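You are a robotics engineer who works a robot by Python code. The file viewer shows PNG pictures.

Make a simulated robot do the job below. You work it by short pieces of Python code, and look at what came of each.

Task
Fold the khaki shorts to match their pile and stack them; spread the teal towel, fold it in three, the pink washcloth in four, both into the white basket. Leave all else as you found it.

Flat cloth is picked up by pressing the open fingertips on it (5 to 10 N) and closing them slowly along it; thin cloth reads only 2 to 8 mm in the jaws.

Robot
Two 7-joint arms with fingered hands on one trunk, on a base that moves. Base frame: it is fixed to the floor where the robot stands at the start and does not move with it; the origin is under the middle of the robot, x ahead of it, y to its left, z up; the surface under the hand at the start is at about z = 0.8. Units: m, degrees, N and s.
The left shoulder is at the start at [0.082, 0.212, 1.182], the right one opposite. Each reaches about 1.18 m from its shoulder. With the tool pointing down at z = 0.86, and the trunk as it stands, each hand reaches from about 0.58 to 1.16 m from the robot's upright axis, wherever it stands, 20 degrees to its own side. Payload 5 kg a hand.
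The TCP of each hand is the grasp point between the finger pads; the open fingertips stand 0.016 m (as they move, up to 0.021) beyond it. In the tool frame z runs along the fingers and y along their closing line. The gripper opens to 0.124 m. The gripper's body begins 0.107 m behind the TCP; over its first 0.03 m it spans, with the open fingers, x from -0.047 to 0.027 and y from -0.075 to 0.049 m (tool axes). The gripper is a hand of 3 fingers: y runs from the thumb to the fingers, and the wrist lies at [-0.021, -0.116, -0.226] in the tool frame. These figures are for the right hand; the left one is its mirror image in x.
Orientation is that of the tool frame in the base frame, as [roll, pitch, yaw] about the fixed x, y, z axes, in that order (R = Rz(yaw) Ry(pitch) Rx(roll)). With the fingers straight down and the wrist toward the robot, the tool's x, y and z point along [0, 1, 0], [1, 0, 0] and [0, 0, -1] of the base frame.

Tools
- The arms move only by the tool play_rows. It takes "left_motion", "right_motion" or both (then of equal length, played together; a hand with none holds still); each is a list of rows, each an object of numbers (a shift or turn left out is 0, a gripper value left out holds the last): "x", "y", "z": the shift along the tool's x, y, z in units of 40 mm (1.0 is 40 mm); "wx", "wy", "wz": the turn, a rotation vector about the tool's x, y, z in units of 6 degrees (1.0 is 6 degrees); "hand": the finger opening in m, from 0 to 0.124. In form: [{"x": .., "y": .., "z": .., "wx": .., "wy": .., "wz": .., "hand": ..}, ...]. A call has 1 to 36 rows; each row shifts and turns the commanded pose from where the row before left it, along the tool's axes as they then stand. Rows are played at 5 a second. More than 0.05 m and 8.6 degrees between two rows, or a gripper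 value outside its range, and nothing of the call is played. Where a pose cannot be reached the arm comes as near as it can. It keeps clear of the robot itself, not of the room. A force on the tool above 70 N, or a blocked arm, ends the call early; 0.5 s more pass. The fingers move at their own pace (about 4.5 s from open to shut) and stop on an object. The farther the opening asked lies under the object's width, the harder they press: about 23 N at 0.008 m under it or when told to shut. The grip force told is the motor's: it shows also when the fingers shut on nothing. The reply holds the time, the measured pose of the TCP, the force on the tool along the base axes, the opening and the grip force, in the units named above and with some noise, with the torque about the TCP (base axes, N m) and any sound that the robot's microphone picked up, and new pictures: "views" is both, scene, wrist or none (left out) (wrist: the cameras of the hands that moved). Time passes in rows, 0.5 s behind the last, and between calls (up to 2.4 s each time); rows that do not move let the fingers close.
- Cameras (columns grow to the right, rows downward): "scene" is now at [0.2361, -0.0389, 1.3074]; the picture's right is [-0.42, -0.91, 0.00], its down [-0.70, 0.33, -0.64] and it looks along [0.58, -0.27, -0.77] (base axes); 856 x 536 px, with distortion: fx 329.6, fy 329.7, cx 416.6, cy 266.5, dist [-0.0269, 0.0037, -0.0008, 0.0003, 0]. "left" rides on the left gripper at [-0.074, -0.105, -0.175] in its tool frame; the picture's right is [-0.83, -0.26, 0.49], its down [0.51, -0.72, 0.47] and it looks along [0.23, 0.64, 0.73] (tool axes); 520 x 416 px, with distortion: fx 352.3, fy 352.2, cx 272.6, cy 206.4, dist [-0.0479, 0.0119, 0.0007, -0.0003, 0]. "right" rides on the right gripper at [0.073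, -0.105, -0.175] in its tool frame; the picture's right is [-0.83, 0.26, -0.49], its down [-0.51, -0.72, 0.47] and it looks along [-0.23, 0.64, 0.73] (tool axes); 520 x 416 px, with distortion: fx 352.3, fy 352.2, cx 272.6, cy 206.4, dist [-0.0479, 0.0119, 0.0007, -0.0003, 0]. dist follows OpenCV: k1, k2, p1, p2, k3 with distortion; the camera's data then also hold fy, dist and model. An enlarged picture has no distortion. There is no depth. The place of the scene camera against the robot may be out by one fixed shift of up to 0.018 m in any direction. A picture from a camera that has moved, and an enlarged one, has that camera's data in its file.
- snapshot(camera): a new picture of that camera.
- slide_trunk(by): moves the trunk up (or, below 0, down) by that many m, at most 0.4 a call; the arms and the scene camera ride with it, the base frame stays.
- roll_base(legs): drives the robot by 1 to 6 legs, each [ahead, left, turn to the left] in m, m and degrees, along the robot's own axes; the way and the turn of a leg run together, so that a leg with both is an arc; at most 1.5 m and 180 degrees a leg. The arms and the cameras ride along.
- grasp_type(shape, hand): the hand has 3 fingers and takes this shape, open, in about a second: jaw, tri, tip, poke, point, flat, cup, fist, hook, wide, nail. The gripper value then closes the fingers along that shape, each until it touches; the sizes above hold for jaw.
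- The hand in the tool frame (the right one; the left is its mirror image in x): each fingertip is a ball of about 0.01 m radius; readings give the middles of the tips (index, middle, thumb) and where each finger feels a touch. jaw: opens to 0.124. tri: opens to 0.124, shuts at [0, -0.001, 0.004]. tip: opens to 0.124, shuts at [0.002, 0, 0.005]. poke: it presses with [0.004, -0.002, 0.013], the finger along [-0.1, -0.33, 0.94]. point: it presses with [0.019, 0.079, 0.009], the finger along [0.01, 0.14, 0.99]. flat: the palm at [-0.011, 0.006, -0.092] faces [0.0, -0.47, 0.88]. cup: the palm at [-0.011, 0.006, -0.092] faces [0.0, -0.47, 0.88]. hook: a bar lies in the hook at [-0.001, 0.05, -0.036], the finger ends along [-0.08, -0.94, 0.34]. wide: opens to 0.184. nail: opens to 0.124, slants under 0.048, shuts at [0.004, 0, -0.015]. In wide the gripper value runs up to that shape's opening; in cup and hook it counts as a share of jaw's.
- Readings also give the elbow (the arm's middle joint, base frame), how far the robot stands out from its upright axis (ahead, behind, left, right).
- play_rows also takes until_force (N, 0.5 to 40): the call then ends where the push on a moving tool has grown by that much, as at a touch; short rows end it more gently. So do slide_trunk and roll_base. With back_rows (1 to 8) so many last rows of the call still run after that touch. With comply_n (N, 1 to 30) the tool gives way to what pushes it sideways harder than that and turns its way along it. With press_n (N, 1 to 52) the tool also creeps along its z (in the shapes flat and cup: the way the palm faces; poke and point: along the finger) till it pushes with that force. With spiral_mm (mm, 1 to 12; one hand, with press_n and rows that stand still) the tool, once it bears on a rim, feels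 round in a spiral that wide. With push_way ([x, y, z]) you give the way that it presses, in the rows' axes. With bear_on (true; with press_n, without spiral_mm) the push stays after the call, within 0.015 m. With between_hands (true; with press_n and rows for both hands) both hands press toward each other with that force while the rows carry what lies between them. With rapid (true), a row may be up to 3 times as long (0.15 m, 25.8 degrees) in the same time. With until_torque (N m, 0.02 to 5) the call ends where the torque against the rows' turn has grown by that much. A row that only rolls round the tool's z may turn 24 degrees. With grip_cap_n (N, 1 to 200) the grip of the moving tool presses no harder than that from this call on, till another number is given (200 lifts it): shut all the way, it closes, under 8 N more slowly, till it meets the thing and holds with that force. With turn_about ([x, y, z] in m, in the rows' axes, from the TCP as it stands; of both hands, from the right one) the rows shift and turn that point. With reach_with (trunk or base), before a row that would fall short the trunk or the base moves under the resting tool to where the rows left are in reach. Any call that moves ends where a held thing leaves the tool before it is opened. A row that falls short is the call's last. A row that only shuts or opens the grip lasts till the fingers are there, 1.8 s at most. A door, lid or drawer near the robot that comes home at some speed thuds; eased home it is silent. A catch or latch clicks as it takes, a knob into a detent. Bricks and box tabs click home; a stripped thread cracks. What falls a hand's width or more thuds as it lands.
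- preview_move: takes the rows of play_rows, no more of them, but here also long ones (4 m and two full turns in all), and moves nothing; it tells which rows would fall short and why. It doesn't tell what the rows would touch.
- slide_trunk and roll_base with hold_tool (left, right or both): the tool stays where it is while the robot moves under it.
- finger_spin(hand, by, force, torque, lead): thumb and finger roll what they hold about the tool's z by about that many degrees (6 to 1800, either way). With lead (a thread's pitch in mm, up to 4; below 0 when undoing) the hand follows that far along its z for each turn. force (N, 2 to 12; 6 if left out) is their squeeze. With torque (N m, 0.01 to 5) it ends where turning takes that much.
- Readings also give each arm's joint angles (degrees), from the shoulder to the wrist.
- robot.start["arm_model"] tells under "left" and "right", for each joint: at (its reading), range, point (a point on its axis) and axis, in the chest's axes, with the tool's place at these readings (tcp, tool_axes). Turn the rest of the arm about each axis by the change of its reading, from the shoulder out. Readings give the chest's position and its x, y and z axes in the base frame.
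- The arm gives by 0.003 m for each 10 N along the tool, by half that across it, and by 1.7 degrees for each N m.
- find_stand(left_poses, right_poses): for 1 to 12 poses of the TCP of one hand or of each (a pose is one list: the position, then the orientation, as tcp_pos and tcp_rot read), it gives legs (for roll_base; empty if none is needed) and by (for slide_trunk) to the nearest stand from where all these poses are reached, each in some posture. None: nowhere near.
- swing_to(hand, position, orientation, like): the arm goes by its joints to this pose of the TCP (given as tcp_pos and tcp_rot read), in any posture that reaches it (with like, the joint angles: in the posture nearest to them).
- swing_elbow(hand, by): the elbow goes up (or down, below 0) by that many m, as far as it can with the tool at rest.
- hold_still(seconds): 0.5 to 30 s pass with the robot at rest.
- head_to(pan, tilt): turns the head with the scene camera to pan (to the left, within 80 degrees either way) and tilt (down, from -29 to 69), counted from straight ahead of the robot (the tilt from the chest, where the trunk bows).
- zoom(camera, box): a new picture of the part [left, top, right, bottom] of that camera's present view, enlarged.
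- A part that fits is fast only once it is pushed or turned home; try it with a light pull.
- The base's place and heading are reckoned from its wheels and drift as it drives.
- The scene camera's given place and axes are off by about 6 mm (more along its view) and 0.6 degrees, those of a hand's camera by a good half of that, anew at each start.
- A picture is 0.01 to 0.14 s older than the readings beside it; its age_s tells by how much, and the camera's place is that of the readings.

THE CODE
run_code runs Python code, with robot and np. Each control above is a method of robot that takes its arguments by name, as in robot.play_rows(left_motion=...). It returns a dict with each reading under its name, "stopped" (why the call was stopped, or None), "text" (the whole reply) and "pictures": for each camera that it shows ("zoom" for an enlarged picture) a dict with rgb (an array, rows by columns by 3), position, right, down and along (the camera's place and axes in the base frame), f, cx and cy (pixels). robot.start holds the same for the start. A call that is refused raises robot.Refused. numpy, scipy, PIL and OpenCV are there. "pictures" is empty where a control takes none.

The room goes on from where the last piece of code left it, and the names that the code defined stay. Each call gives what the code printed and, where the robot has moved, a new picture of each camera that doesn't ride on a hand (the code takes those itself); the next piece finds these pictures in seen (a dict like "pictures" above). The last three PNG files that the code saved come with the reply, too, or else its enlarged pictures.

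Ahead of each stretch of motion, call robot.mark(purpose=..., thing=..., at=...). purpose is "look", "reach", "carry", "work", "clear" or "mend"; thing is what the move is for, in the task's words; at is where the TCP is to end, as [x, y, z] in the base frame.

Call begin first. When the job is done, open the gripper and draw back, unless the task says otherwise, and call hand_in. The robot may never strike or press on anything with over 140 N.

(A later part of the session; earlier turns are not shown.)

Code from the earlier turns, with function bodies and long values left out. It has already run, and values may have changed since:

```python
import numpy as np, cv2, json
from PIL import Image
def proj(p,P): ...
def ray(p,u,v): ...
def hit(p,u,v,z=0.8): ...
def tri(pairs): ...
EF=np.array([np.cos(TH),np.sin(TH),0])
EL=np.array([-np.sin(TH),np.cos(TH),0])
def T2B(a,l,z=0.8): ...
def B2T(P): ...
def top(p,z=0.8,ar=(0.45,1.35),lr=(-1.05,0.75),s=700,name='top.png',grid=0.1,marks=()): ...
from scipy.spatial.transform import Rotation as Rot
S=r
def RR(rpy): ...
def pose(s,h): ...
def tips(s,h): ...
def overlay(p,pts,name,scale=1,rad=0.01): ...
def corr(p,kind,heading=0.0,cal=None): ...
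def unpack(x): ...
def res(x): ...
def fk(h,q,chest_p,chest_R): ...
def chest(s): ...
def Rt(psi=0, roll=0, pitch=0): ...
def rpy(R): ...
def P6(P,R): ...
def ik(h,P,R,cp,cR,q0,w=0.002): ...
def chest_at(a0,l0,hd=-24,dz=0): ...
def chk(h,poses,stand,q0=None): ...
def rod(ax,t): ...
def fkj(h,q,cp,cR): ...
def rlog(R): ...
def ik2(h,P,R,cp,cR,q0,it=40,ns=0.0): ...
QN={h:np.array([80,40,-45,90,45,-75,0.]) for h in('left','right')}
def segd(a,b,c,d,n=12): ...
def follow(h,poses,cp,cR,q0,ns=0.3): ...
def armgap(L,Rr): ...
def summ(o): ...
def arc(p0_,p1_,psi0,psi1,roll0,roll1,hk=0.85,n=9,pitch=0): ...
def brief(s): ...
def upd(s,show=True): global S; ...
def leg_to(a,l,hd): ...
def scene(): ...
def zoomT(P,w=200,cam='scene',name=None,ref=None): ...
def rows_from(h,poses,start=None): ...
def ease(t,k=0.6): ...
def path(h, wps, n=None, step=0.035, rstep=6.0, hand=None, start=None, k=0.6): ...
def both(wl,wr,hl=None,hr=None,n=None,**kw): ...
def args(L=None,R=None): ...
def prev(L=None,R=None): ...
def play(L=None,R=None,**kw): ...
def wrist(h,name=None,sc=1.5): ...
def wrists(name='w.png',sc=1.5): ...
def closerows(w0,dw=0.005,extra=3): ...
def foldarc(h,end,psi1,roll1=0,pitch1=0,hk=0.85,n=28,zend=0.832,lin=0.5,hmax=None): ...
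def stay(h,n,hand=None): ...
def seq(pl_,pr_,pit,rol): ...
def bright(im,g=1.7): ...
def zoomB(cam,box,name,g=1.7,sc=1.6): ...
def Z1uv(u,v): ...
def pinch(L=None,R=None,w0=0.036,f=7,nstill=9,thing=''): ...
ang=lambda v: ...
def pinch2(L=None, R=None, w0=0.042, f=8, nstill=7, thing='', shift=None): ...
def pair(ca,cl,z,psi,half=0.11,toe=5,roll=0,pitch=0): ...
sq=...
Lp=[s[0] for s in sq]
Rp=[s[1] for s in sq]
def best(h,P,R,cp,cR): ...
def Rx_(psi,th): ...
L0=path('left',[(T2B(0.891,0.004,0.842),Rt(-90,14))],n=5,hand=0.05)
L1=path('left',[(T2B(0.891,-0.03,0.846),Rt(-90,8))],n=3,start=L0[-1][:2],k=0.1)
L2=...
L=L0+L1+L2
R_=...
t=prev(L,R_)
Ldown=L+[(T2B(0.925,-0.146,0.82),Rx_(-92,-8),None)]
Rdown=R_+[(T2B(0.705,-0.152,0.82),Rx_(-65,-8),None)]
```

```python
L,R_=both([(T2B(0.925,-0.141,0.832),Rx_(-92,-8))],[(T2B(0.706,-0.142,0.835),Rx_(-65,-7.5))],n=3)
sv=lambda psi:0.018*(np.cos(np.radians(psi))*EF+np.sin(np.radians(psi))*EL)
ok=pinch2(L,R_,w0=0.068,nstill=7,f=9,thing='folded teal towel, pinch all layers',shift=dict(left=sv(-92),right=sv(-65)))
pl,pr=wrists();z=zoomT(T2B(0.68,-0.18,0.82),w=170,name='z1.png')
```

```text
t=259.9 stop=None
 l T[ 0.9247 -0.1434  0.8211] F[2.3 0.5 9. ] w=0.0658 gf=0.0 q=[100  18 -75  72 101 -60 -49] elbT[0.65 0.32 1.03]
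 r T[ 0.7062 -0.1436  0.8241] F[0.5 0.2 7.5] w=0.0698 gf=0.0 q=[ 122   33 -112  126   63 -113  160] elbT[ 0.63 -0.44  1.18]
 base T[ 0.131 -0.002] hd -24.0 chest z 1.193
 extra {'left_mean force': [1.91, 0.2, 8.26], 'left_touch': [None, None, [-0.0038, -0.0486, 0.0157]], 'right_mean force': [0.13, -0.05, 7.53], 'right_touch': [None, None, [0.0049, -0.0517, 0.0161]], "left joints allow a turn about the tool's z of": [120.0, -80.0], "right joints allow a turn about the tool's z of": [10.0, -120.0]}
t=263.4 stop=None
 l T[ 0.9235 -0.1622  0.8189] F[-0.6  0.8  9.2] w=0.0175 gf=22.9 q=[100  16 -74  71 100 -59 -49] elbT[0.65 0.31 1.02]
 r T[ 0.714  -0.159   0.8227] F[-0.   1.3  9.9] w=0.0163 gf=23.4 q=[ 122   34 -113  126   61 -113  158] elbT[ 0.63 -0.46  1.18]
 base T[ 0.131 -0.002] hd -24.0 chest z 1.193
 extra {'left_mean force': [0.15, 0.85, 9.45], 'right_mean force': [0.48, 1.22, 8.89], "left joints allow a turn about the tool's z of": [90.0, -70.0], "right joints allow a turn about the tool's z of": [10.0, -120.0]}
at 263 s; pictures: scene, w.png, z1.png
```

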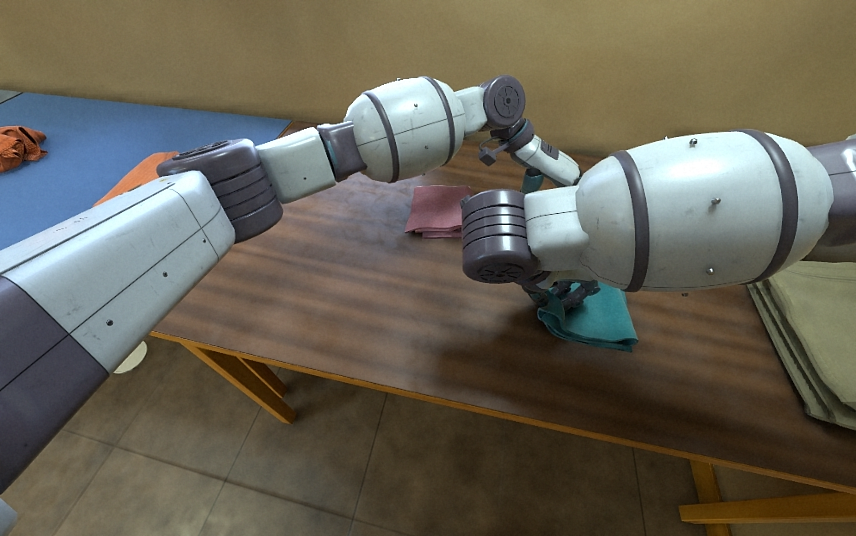

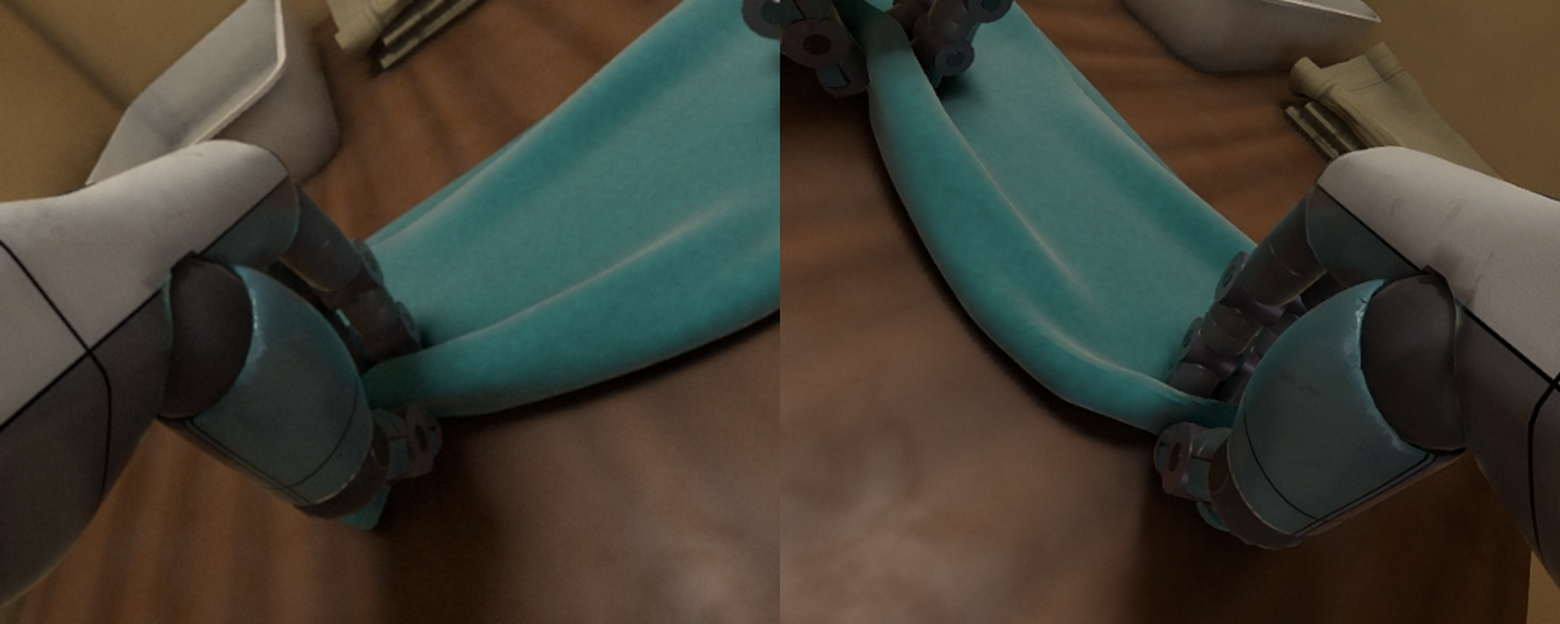

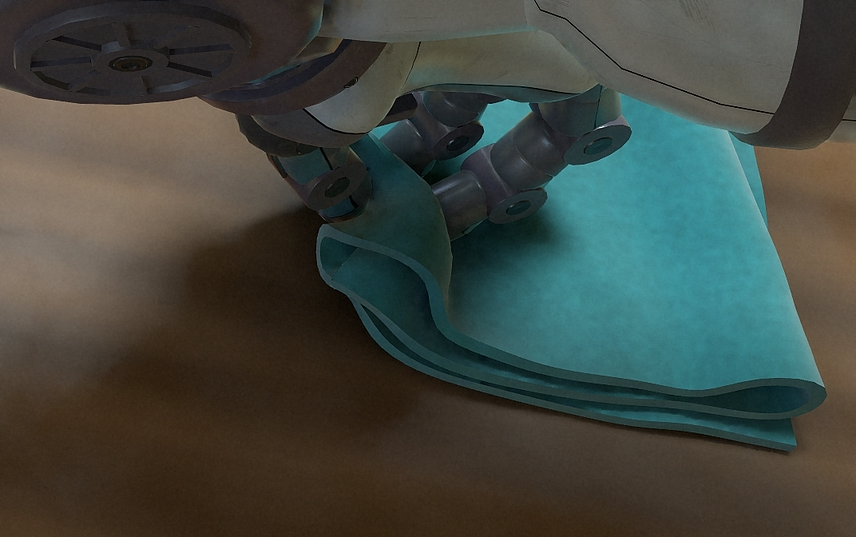

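```python
def pr2(ca,cl,z,psi,th,tl=-2,tr=25,half=0.106,roll=0):
    d=np.array([-np.sin(np.radians(psi)),np.cos(np.radians(psi))])*half
    ax=Rot.from_rotvec(np.radians(th)*(np.sin(np.radians(psi))*EF-np.cos(np.radians(psi))*EL)*-1).as_matrix()
    return (T2B(ca+d[0],cl+d[1],z),ax@Rt(psi+tl,roll)),(T2B(ca-d[0],cl-d[1],z+0.003),ax@Rt(psi+tr,roll))
a_,b_=pr2(0.819,-0.16,0.82,-90,-8);print(np.degrees(Rot.from_matrix(a_[1].T@pose(S,'left')[1]).magnitude()),np.degrees(Rot.from_matrix(b_[1].T@pose(S,'right')[1]).magnitude()))
sq=[pr2(0.82,-0.19,0.885,-90,3),pr2(0.835,-0.235,0.975,-85,10,tr=25),pr2(0.87,-0.25,1.05,-55,5,tr=22,half=0.107),pr2(0.91,-0.23,1.08,-20,0,tl=-5,tr=17,half=0.108),pr2(0.93,-0.2,1.085,14,-3,tl=-6,tr=12,half=0.108)]
L,R_=both([s[0] for s in sq],[s[1] for s in sq],n=32,k=0.5)
print(np.round([np.linalg.norm(l[0]-r_[0]) for l,r_ in zip(L,R_)],3))
t=prev(L,R_)
```

```text
0.5649028199850621 3.590273158291735
[0.21  0.21  0.211 0.212 0.213 0.215 0.217 0.218 0.215 0.212 0.211 0.21
 0.211 0.213 0.215 0.216 0.217 0.217 0.218 0.219 0.219 0.219 0.218 0.217
 0.215 0.214 0.214 0.214 0.214 0.214 0.215 0.216]
every row is in reach
left fingertips at the last pose, as now bent (base frame): [[0.802, -0.468, 1.076], [0.808, -0.446, 1.076], [0.777, -0.454, 1.078]]
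right fingertips at the last pose, as now bent (base frame): [[0.767, -0.661, 1.078], [0.771, -0.684, 1.078], [0.74, -0.668, 1.079]]
at 263 s; pictures: scene
```

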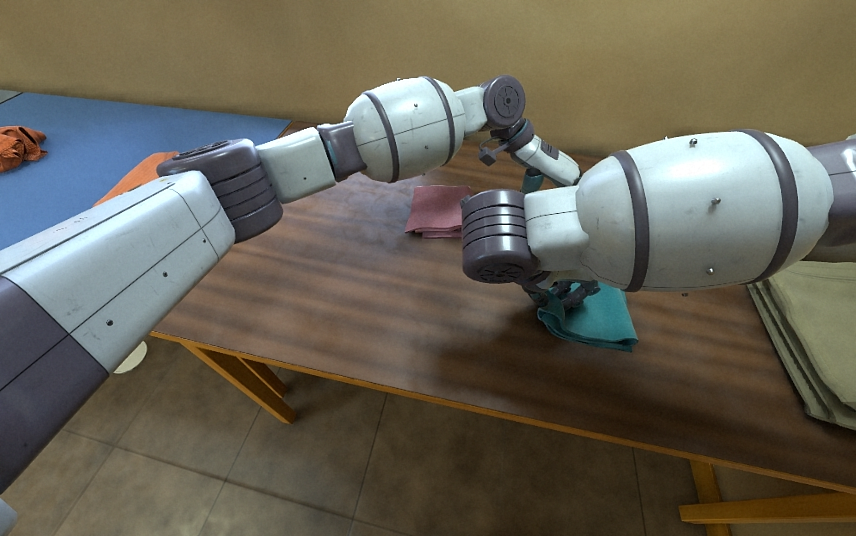

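```python
robot.mark(purpose='carry',thing='folded teal towel to the white basket',at=T2B(0.99,-0.54,0.84).tolist())
play(L,R_)
pl,pr=wrists();z=zoomT(T2B(0.93,-0.2,1.0),w=260);Image.fromarray(bright(z['rgb'],1.4)).save('z1.png')
z=zoomT(T2B(0.89,0.06,0.82),w=150,name='z2.png')
Lp=[];Rp=[]
for a_,l_,z_,th in[(0.94,-0.53,1.085,-3),(1.08,-0.645,1.08,-12),(1.13,-0.645,0.98,-15),(0.99,-0.645,0.84,0)]:
    x=pr2(a_,l_,z_,0,th,tl=-6,tr=10,half=0.108,roll=-6);Lp.append(x[0]);Rp.append(x[1])
for st in [(0.21,-0.14,-38),(0.2,-0.12,-40),(0.2,-0.18,-42),(0.2,-0.1,-34)]:
    cp,cR=chest_at(*st)
    Lo=follow('left',Lp,cp,cR,np.array(S['left_joint angles']));Ro=follow('right',Rp,cp,cR,np.array(S['right_joint angles']))
    print(st,'L',[(int(x['m']),int(x['q'][3])) if x['e']<0.002 else -round(float(x['e']),3) for x in Lo],'R',[(int(x['m']),int(x['q'][3])) if x['e']<0.002 else -round(float(x['e']),3) for x in Ro],'Relb',[round(float(B2T(x['pts'][3])[1]),2) for x in Ro],'Rwr',[round(float(B2T(x['pts'][5])[1]),2) for x in Ro])
```

```text
t=270.3 stop=None
 l T[ 0.9064 -0.0969  1.0793] F[ 1.4 -3.1 -0.9] w=0.0079 gf=23.6 q=[132  19 -90  98  62 -91  86] elbT[0.66 0.33 1.28]
 r T[ 0.9585 -0.3054  1.0816] F[-1.3  3.1 -0.6] w=0.0125 gf=22.9 q=[136  60 -97  95  90 -57  12] elbT[ 0.48 -0.61  1.25]
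 base T[ 0.131 -0.002] hd -24.0 chest z 1.194
 extra {"left joints allow a turn about the tool's z of": [220.0, -120.0], "right joints allow a turn about the tool's z of": [180.0, -160.0]}
(0.21, -0.14, -38) L [(26, 101), (29, 71), (27, 65), (30, 78)] R [(41, 97), (54, 68), (58, 60), (57, 77)] Relb [-0.81, -0.77, -0.74, -0.78] Rwr [-0.66, -0.77, -0.77, -0.77]
(0.2, -0.12, -40) L [(26, 99), (28, 68), (27, 61), (29, 75)] R [(42, 93), (54, 61), (51, 53), (56, 71)] Relb [-0.78, -0.73, -0.7, -0.75] Rwr [-0.66, -0.77, -0.77, -0.77]
(0.2, -0.18, -42) L [(25, 107), (33, 79), (38, 73), (34, 85)] R [(41, 96), (54, 67), (56, 59), (55, 76)] Relb [-0.83, -0.79, -0.76, -0.81] Rwr [-0.66, -0.77, -0.77, -0.77]
(0.2, -0.1, -34) L [(28, 92), (17, 58), (15, 50), (19, 66)] R [(42, 95), (54, 63), (53, 55), (58, 72)] Relb [-0.77, -0.73, -0.7, -0.75] Rwr [-0.66, -0.77, -0.77, -0.77]
at 272 s; pictures: scene, w.png, z1.png, z2.png
```

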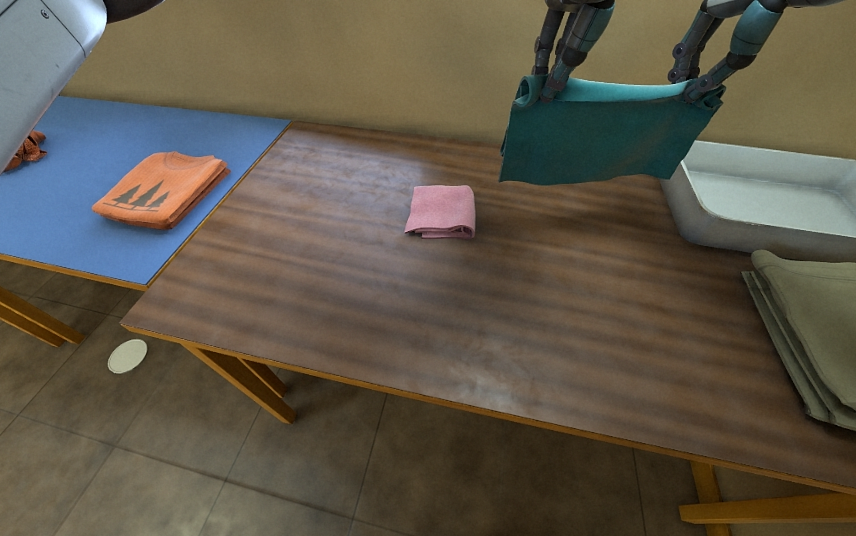

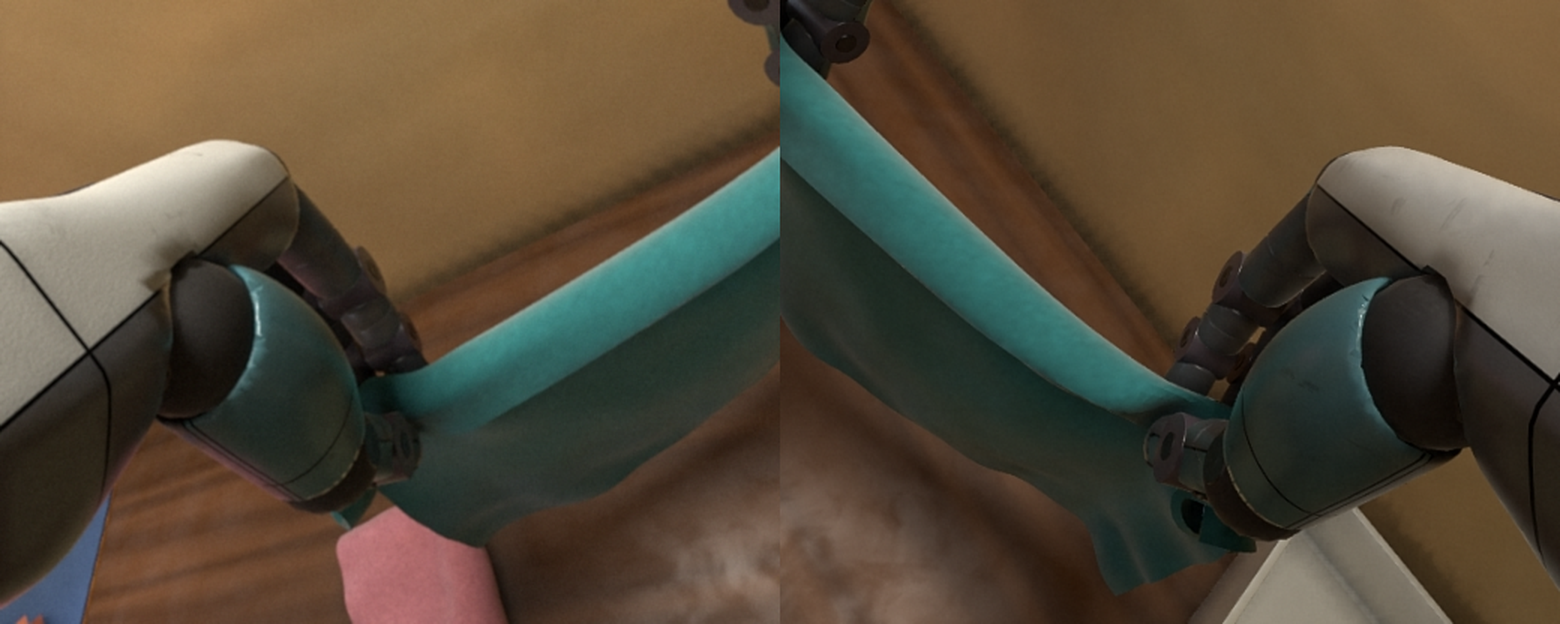

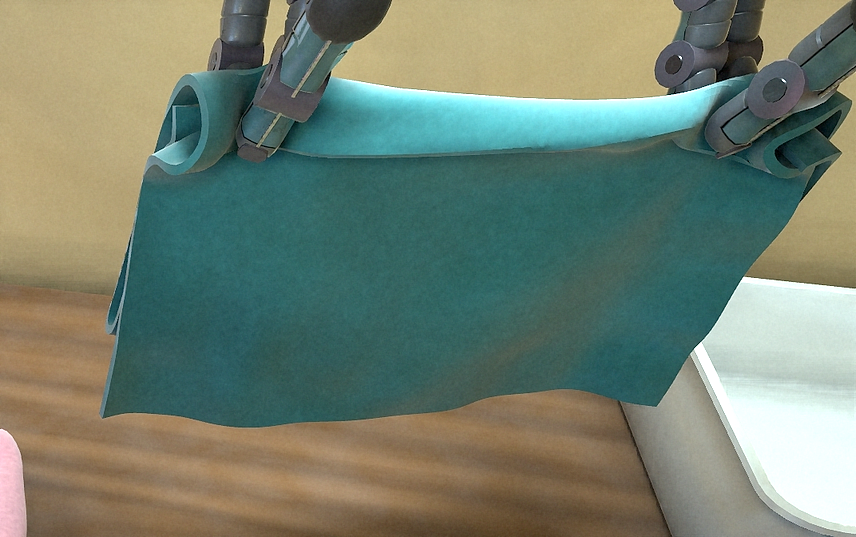

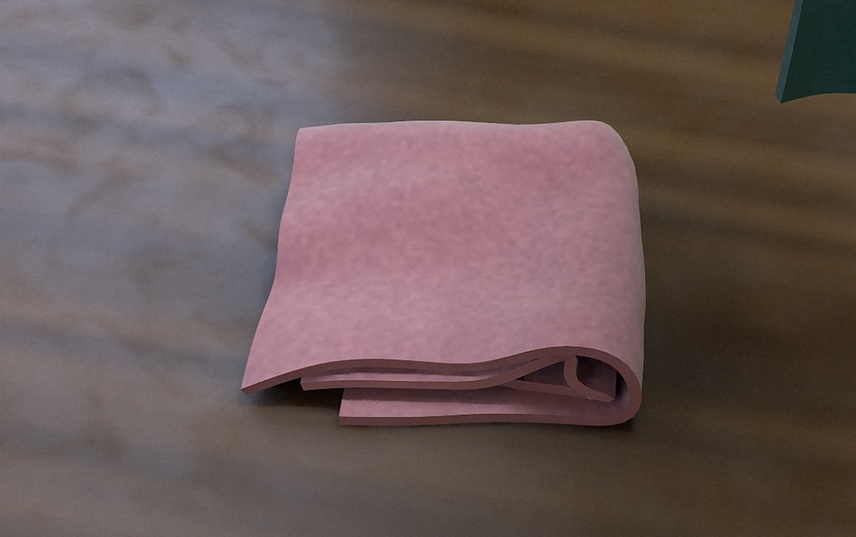

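```python
upd(robot.roll_base(legs=[leg_to(0.2,-0.085,-38)]))
ps=scene();top(ps,z=0.885,ar=(0.8,1.3),lr=(-0.95,-0.35),s=1300,name='top.png',grid=0.05)
pl,pr=wrists();top(pr,z=0.885,ar=(0.8,1.3),lr=(-0.95,-0.35),s=1300,name='t1.png',grid=0.05);
```

```text
t=273.7 stop=None
 l T[ 0.9298 -0.365   1.0796] F[ 0.4 -2.1 -0.5] w=0.0077 gf=22.1 q=[132  19 -90  98  62 -91  87] elbT[0.8  0.11 1.28]
 r T[ 0.9302 -0.5801  1.082 ] F[-0.6  2.8 -0.6] w=0.0120 gf=23.3 q=[136  60 -97  95  90 -57  12] elbT[ 0.39 -0.76  1.25]
 base T[ 0.195 -0.083] hd -37.8 chest z 1.194
at 276 s; pictures: scene, top.png, w.png, t1.png
```

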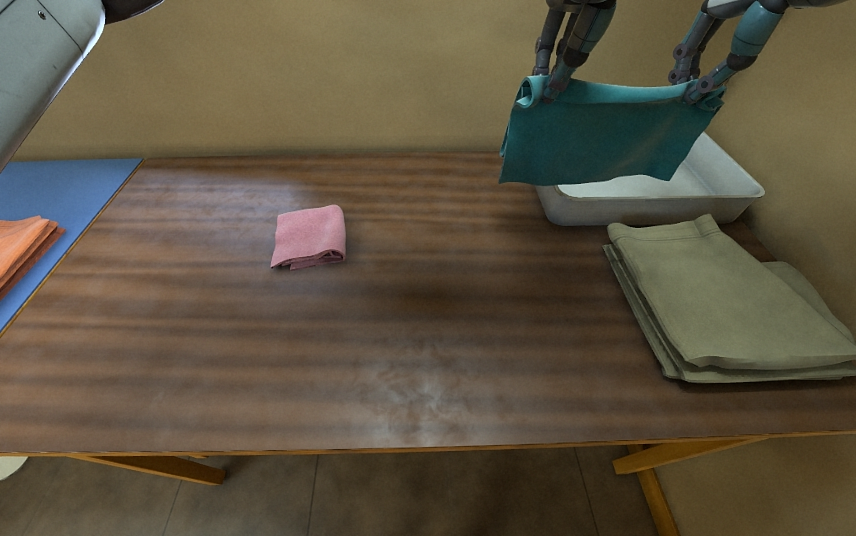

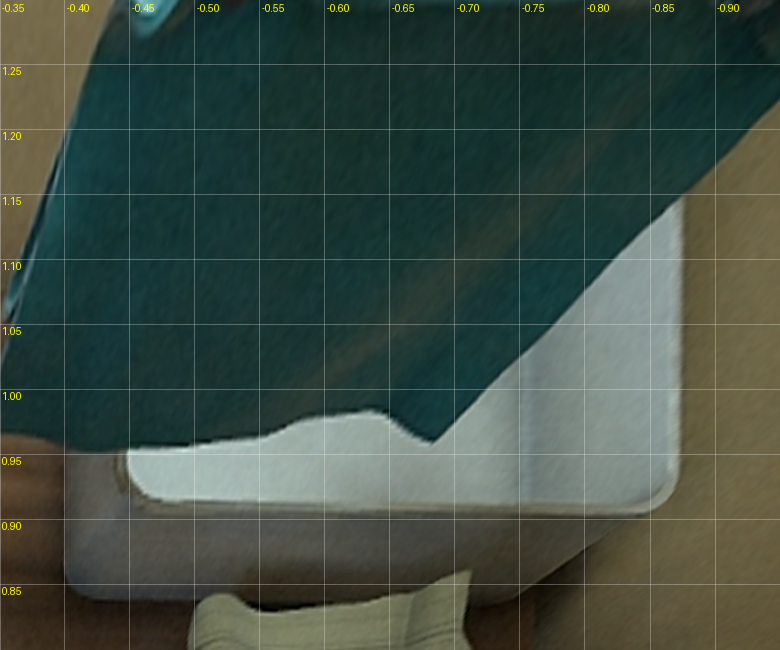

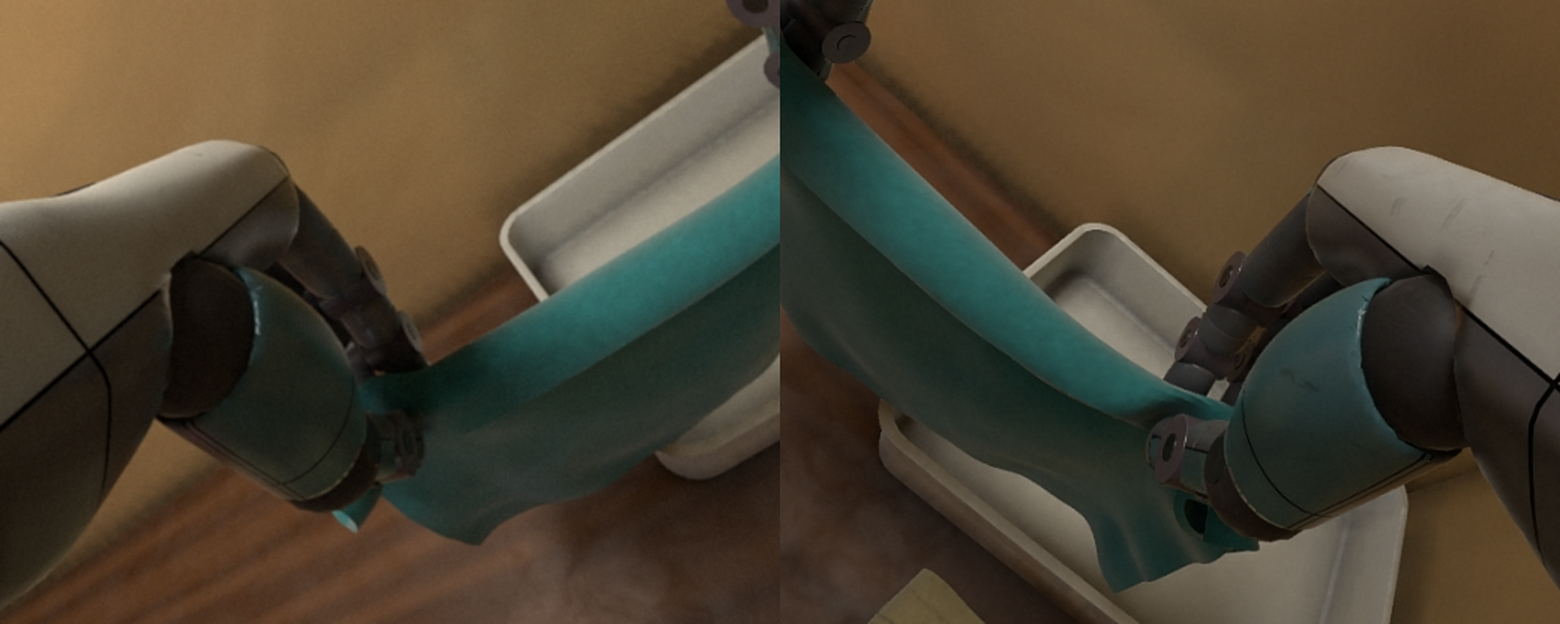

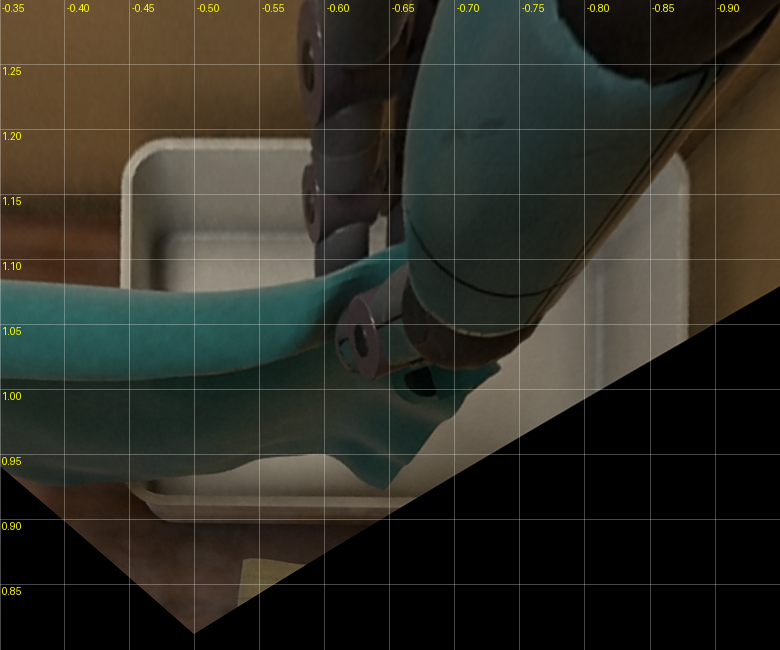

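```python
print(B2T(hit(ps,330,154,0.803)),B2T(hit(ps,480,151,0.803)))
sq=[pr2(a_,l_,z_,0,th,tl=-6,tr=11,half=0.1045,roll=ro) for a_,l_,z_,th,ro in[(1.02,-0.585,1.088,-8,-3),(1.10,-0.648,1.065,-15,-6),(1.128,-0.652,1.0,-17,-6),(1.10,-0.652,0.957,-15,-6),(1.045,-0.652,0.895,-9,-5),(1.005,-0.652,0.857,-3,-4),(0.992,-0.652,0.848,0,-4)]]
L,R_=both([s[0] for s in sq],[s[1] for s in sq],n=28,k=0.5)
print(np.round([np.linalg.norm(l[0]-r_[0]) for l,r_ in zip(L,R_)],3))
t=prev(L,R_)
if 'every row' in t['text']:
    robot.mark(purpose='carry',thing='folded teal towel into the white basket',at=L[-1][0].tolist())
    play(L,R_)
    pl,pr=wrists()
    top(pl,z=0.82,ar=(0.85,1.25),lr=(-0.92,-0.4),s=1400,name='t1.png',grid=0.05);top(pr,z=0.82,ar=(0.85,1.25),lr=(-0.92,-0.4),s=1400,name='t2.png',grid=0.05);
```

```text
[1.20675175 0.05256056 0.803     ] [ 1.20497489 -0.34452017  0.803     ]
[0.215 0.214 0.214 0.214 0.213 0.213 0.212 0.212 0.212 0.211 0.211 0.211
 0.21  0.209 0.209 0.209 0.209 0.209 0.209 0.209 0.209 0.209 0.209 0.209
 0.209 0.209 0.209 0.209]
every row is in reach
left fingertips at the last pose, as now bent (base frame): [[0.69, -0.916, 0.844], [0.705, -0.899, 0.842], [0.677, -0.893, 0.845]]
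right fingertips at the last pose, as now bent (base frame): [[0.616, -1.09, 0.845], [0.61, -1.114, 0.849], [0.591, -1.087, 0.849]]
t=281.6 stop=None
 l T[ 0.9929 -0.5475  0.8481] F[ 0.5 -0.3 -0.4] w=0.0070 gf=23.2 q=[113  -3 -92  63  47 -73  83] elbT[ 0.77 -0.07  1.12]
 r T[ 0.9923 -0.7567  0.8506] F[-0.3  0.7 -0.2] w=0.0120 gf=23.0 q=[116  53 -96  65  98 -44 -17] elbT[ 0.45 -0.74  1.16]
 base T[ 0.196 -0.083] hd -37.8 chest z 1.195
 extra {"left joints allow a turn about the tool's z of": [110.0, -50.0], "right joints allow a turn about the tool's z of": [90.0, -50.0]}
at 282 s; pictures: scene, w.png, t1.png, t2.png
```

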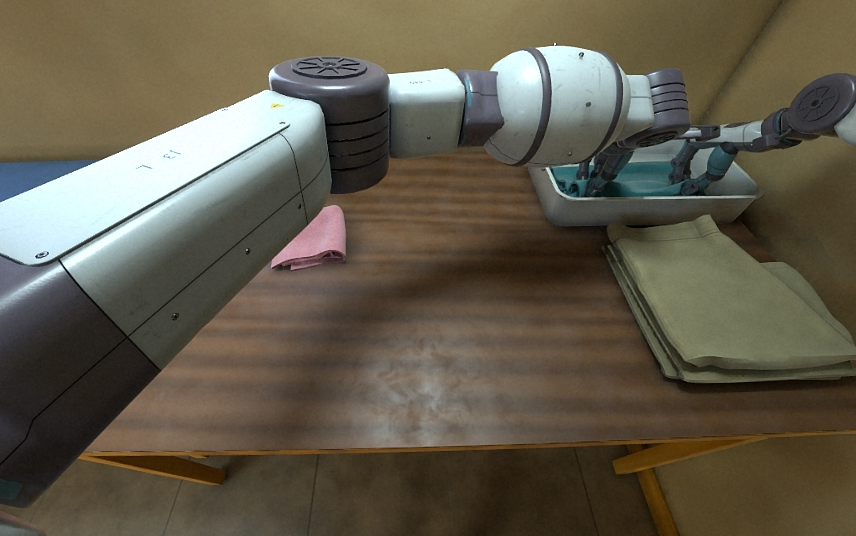

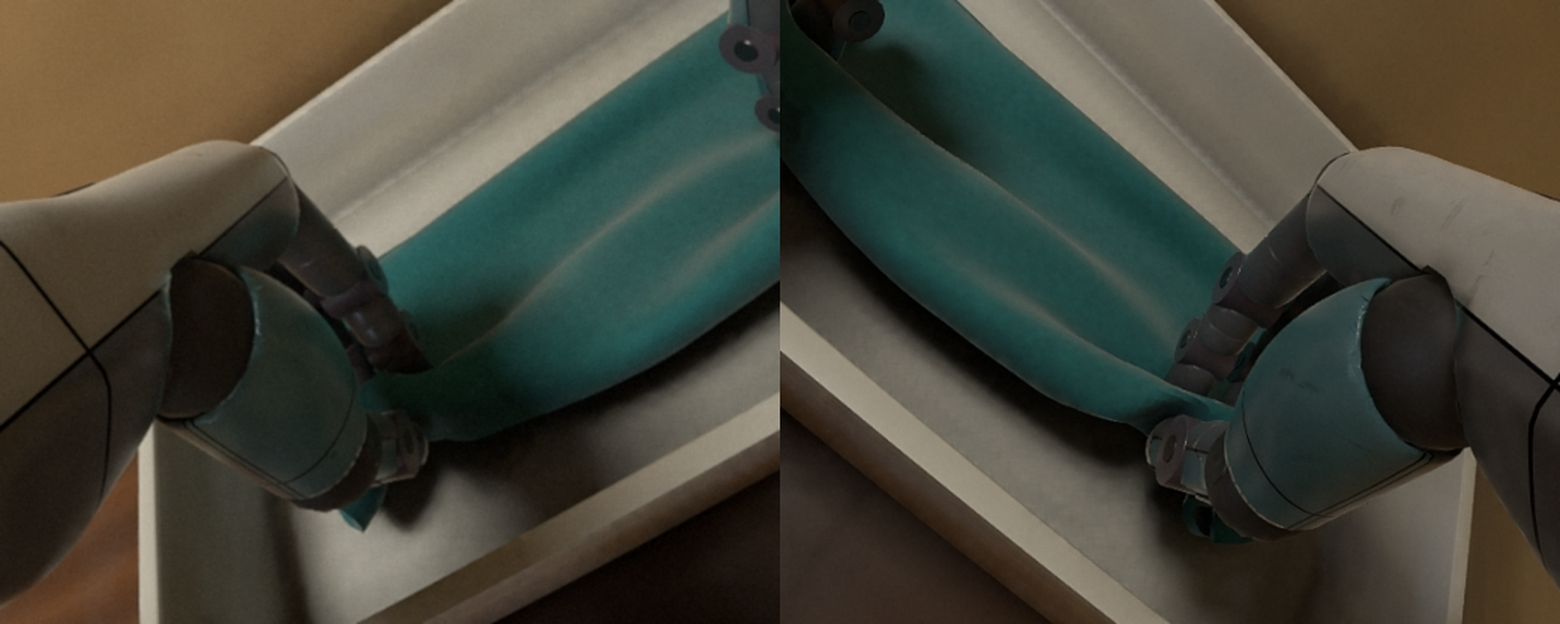

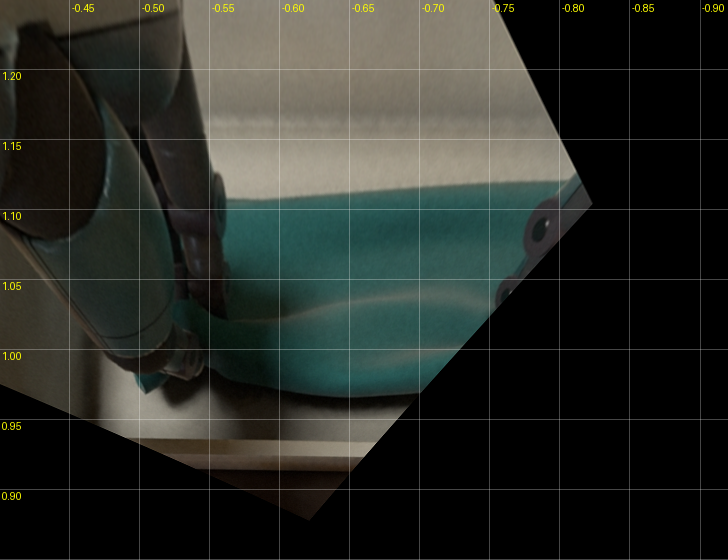

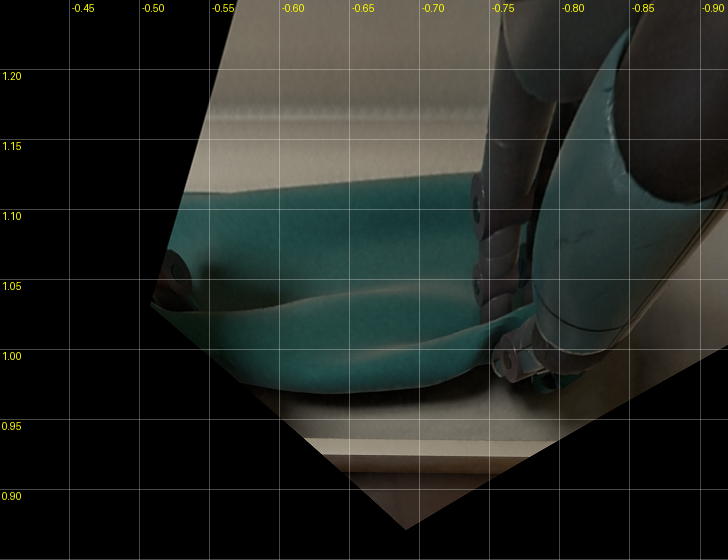

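```python
pl,pr=wrists()
p=scene()
brief(S) if 'S' in globals() else None
```

```text
t=281.6 stop=None
 l T[ 0.9929 -0.5475  0.8481] F[ 0.5 -0.3 -0.4] w=0.0070 gf=23.2 q=[113  -3 -92  63  47 -73  83] elbT[ 0.77 -0.07  1.12]
 r T[ 0.9923 -0.7567  0.8506] F[-0.3  0.7 -0.2] w=0.0120 gf=23.0 q=[116  53 -96  65  98 -44 -17] elbT[ 0.45 -0.74  1.16]
 base T[ 0.196 -0.083] hd -37.8 chest z 1.195
 extra {"left joints allow a turn about the tool's z of": [110.0, -50.0], "right joints allow a turn about the tool's z of": [90.0, -50.0]}
at 282 s; pictures: w.png
```

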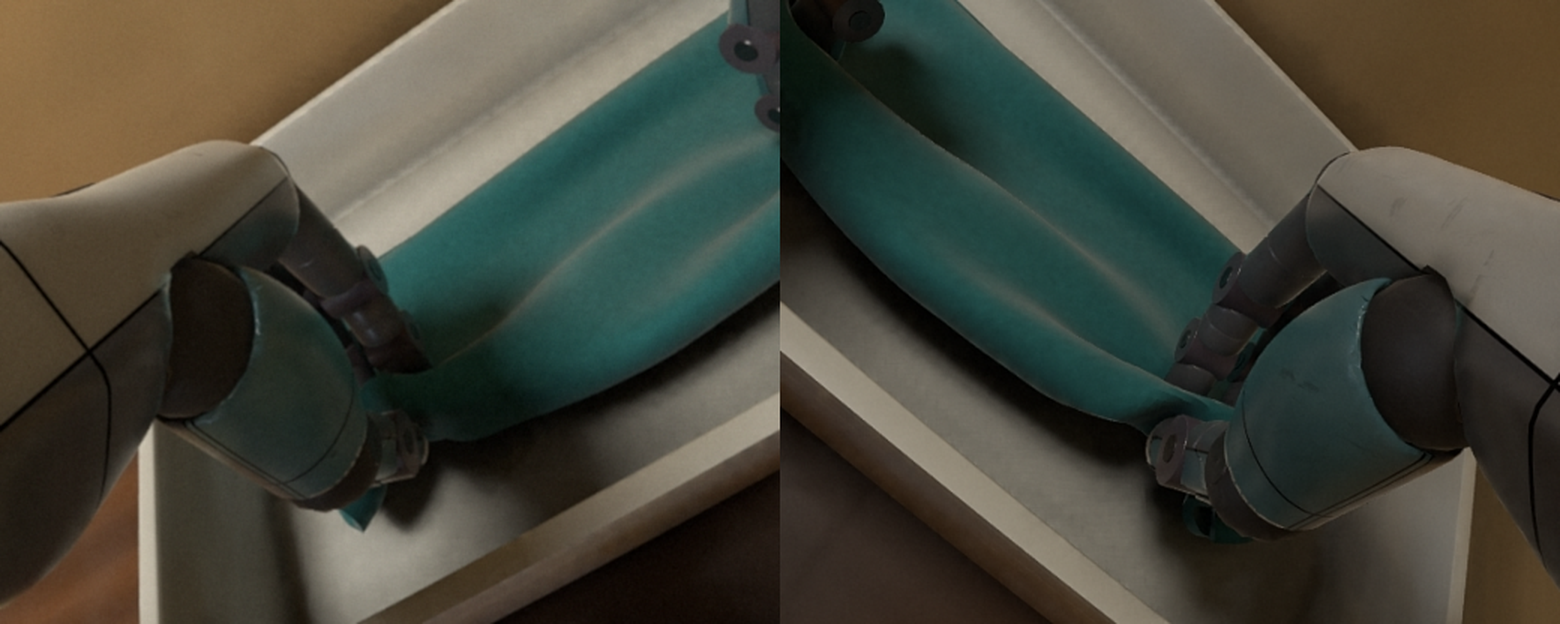

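```python
wl,wr=pr2(0.992,-0.652,0.86,0,0,tl=-6,tr=11,half=0.1045,roll=-4)
robot.mark(purpose='clear',thing='teal towel',at=list(wl[0]))
L=stay('left',1,0.038);R=stay('right',1,0.040)
play(L,R);brief(S)
pl,pr=wrists()
```

```text
t=282.8 stop=None
 l T[ 0.993  -0.5476  0.8483] F[ 0.3  0.  -0.4] w=0.0396 gf=0.1 q=[113  -3 -92  63  47 -73  83] elbT[ 0.77 -0.07  1.12]
 r T[ 0.9924 -0.7569  0.8508] F[ 0.   0.4 -0.2] w=0.0415 gf=0.0 q=[116  53 -96  65  98 -44 -17] elbT[ 0.45 -0.74  1.16]
 base T[ 0.196 -0.083] hd -37.8 chest z 1.195
 extra {'left_mean force': [0.24, -0.28, -0.41], 'right_mean force': [0.03, 0.49, -0.3], "left joints allow a turn about the tool's z of": [110.0, -50.0], "right joints allow a turn about the tool's z of": [90.0, -50.0]}
t=282.8 stop=None
 l T[ 0.993  -0.5476  0.8483] F[ 0.3  0.  -0.4] w=0.0396 gf=0.1 q=[113  -3 -92  63  47 -73  83] elbT[ 0.77 -0.07  1.12]
 r T[ 0.9924 -0.7569  0.8508] F[ 0.   0.4 -0.2] w=0.0415 gf=0.0 q=[116  53 -96  65  98 -44 -17] elbT[ 0.45 -0.74  1.16]
 base T[ 0.196 -0.083] hd -37.8 chest z 1.195
 extra {'left_mean force': [0.24, -0.28, -0.41], 'right_mean force': [0.03, 0.49, -0.3], "left joints allow a turn about the tool's z of": [110.0, -50.0], "right joints allow a turn about the tool's z of": [90.0, -50.0]}
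at 283 s; pictures: scene, w.png
```

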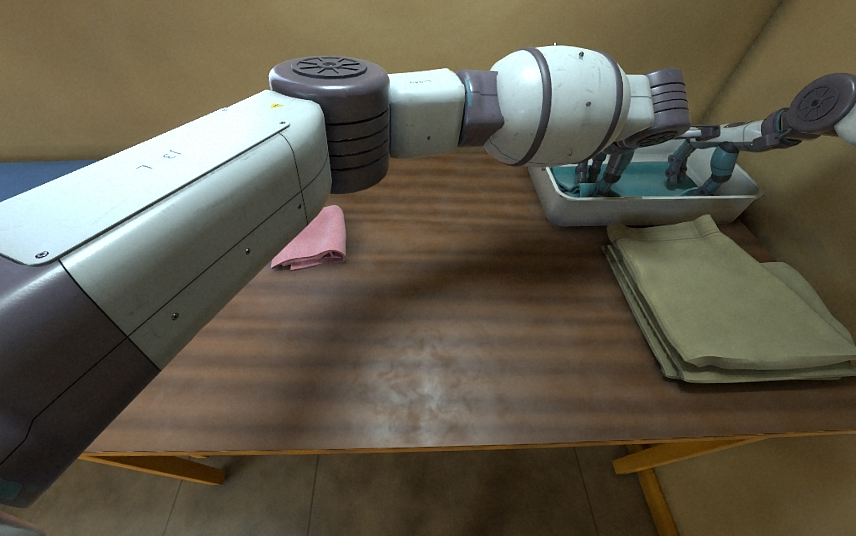

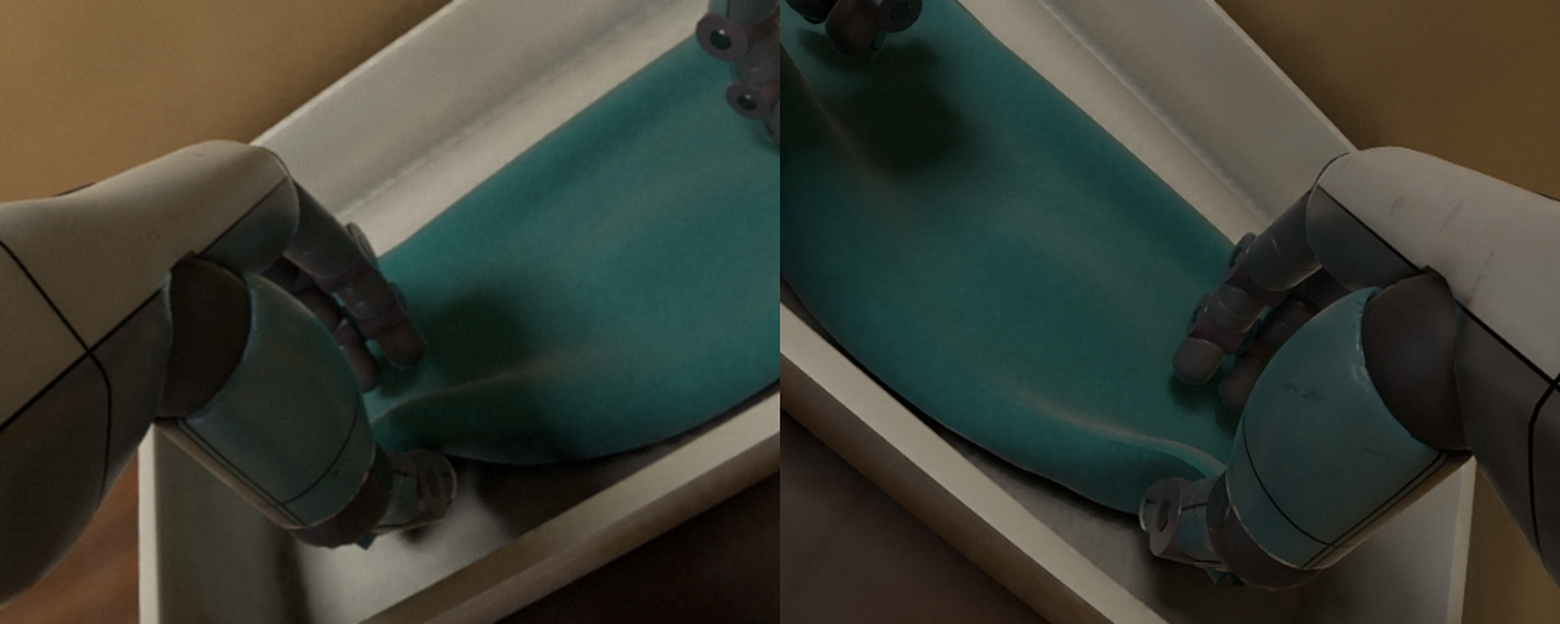

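```python
a1=pr2(0.984,-0.652,0.875,0,0,tl=-6,tr=11,half=0.1045,roll=-4)
a2=pr2(0.984,-0.650,0.93,0,0,tl=-6,tr=11,half=0.1045,roll=-4)
a3=pr2(0.975,-0.63,0.99,0,0,tl=-8,tr=11,half=0.108,roll=-4)
L,R=both([a1[0],a2[0],a3[0]],[a1[1],a2[1],a3[1]],n=8)
t=prev(L,R);print(t['text'][:300])
if 'every row' in t['text']:
    robot.mark(purpose='clear',thing='teal towel',at=list(a3[0][0]))
    play(L,R)
    pl,pr=wrists()
    z=zoomT(T2B(1.03,-0.65,0.83),w=280,name='z.png')
```

```text
every row is in reach
left fingertips at the last pose, as now bent (base frame): [[0.698, -0.896, 0.985], [0.711, -0.876, 0.984], [0.653, -0.857, 0.986]]
right fingertips at the last pose, as now bent (base frame): [[0.622, -1.069, 0.987], [0.616, -1.093, 0.99], [0.56, -1.064, 0.99]]
every row is in reach
left fingertips at the last pose, as now bent (base frame): [[0.698, -0.896, 0.985], [0.711, -0.876, 0.984], [0.653, -0.857, 0.986]]
right fingertips at the last pose, as now bent (base frame): [[0.622, -1.069, 0.987], [0.616, -1.093, 0.99], [0.56, -1.064, 0.99]]
t=285.0 stop=None
 l T[ 0.9746 -0.5223  0.9901] F[ 0.3  0.  -0.2] w=0.0389 gf=0.1 q=[121   2 -86  73  53 -82  80] elbT[ 0.79 -0.03  1.19]
 r T[ 0.9753 -0.7386  0.9921] F[ 0.1  0.4 -0.3] w=0.0413 gf=0.0 q=[127  56 -96  73  95 -54 -10] elbT[ 0.42 -0.75  1.21]
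 base T[ 0.196 -0.083] hd -37.8 chest z 1.197
 extra {"left joints allow a turn about the tool's z of": [120.0, -70.0], "right joints allow a turn about the tool's z of": [100.0, -70.0]}
at 285 s; pictures: scene, w.png, z.png
```

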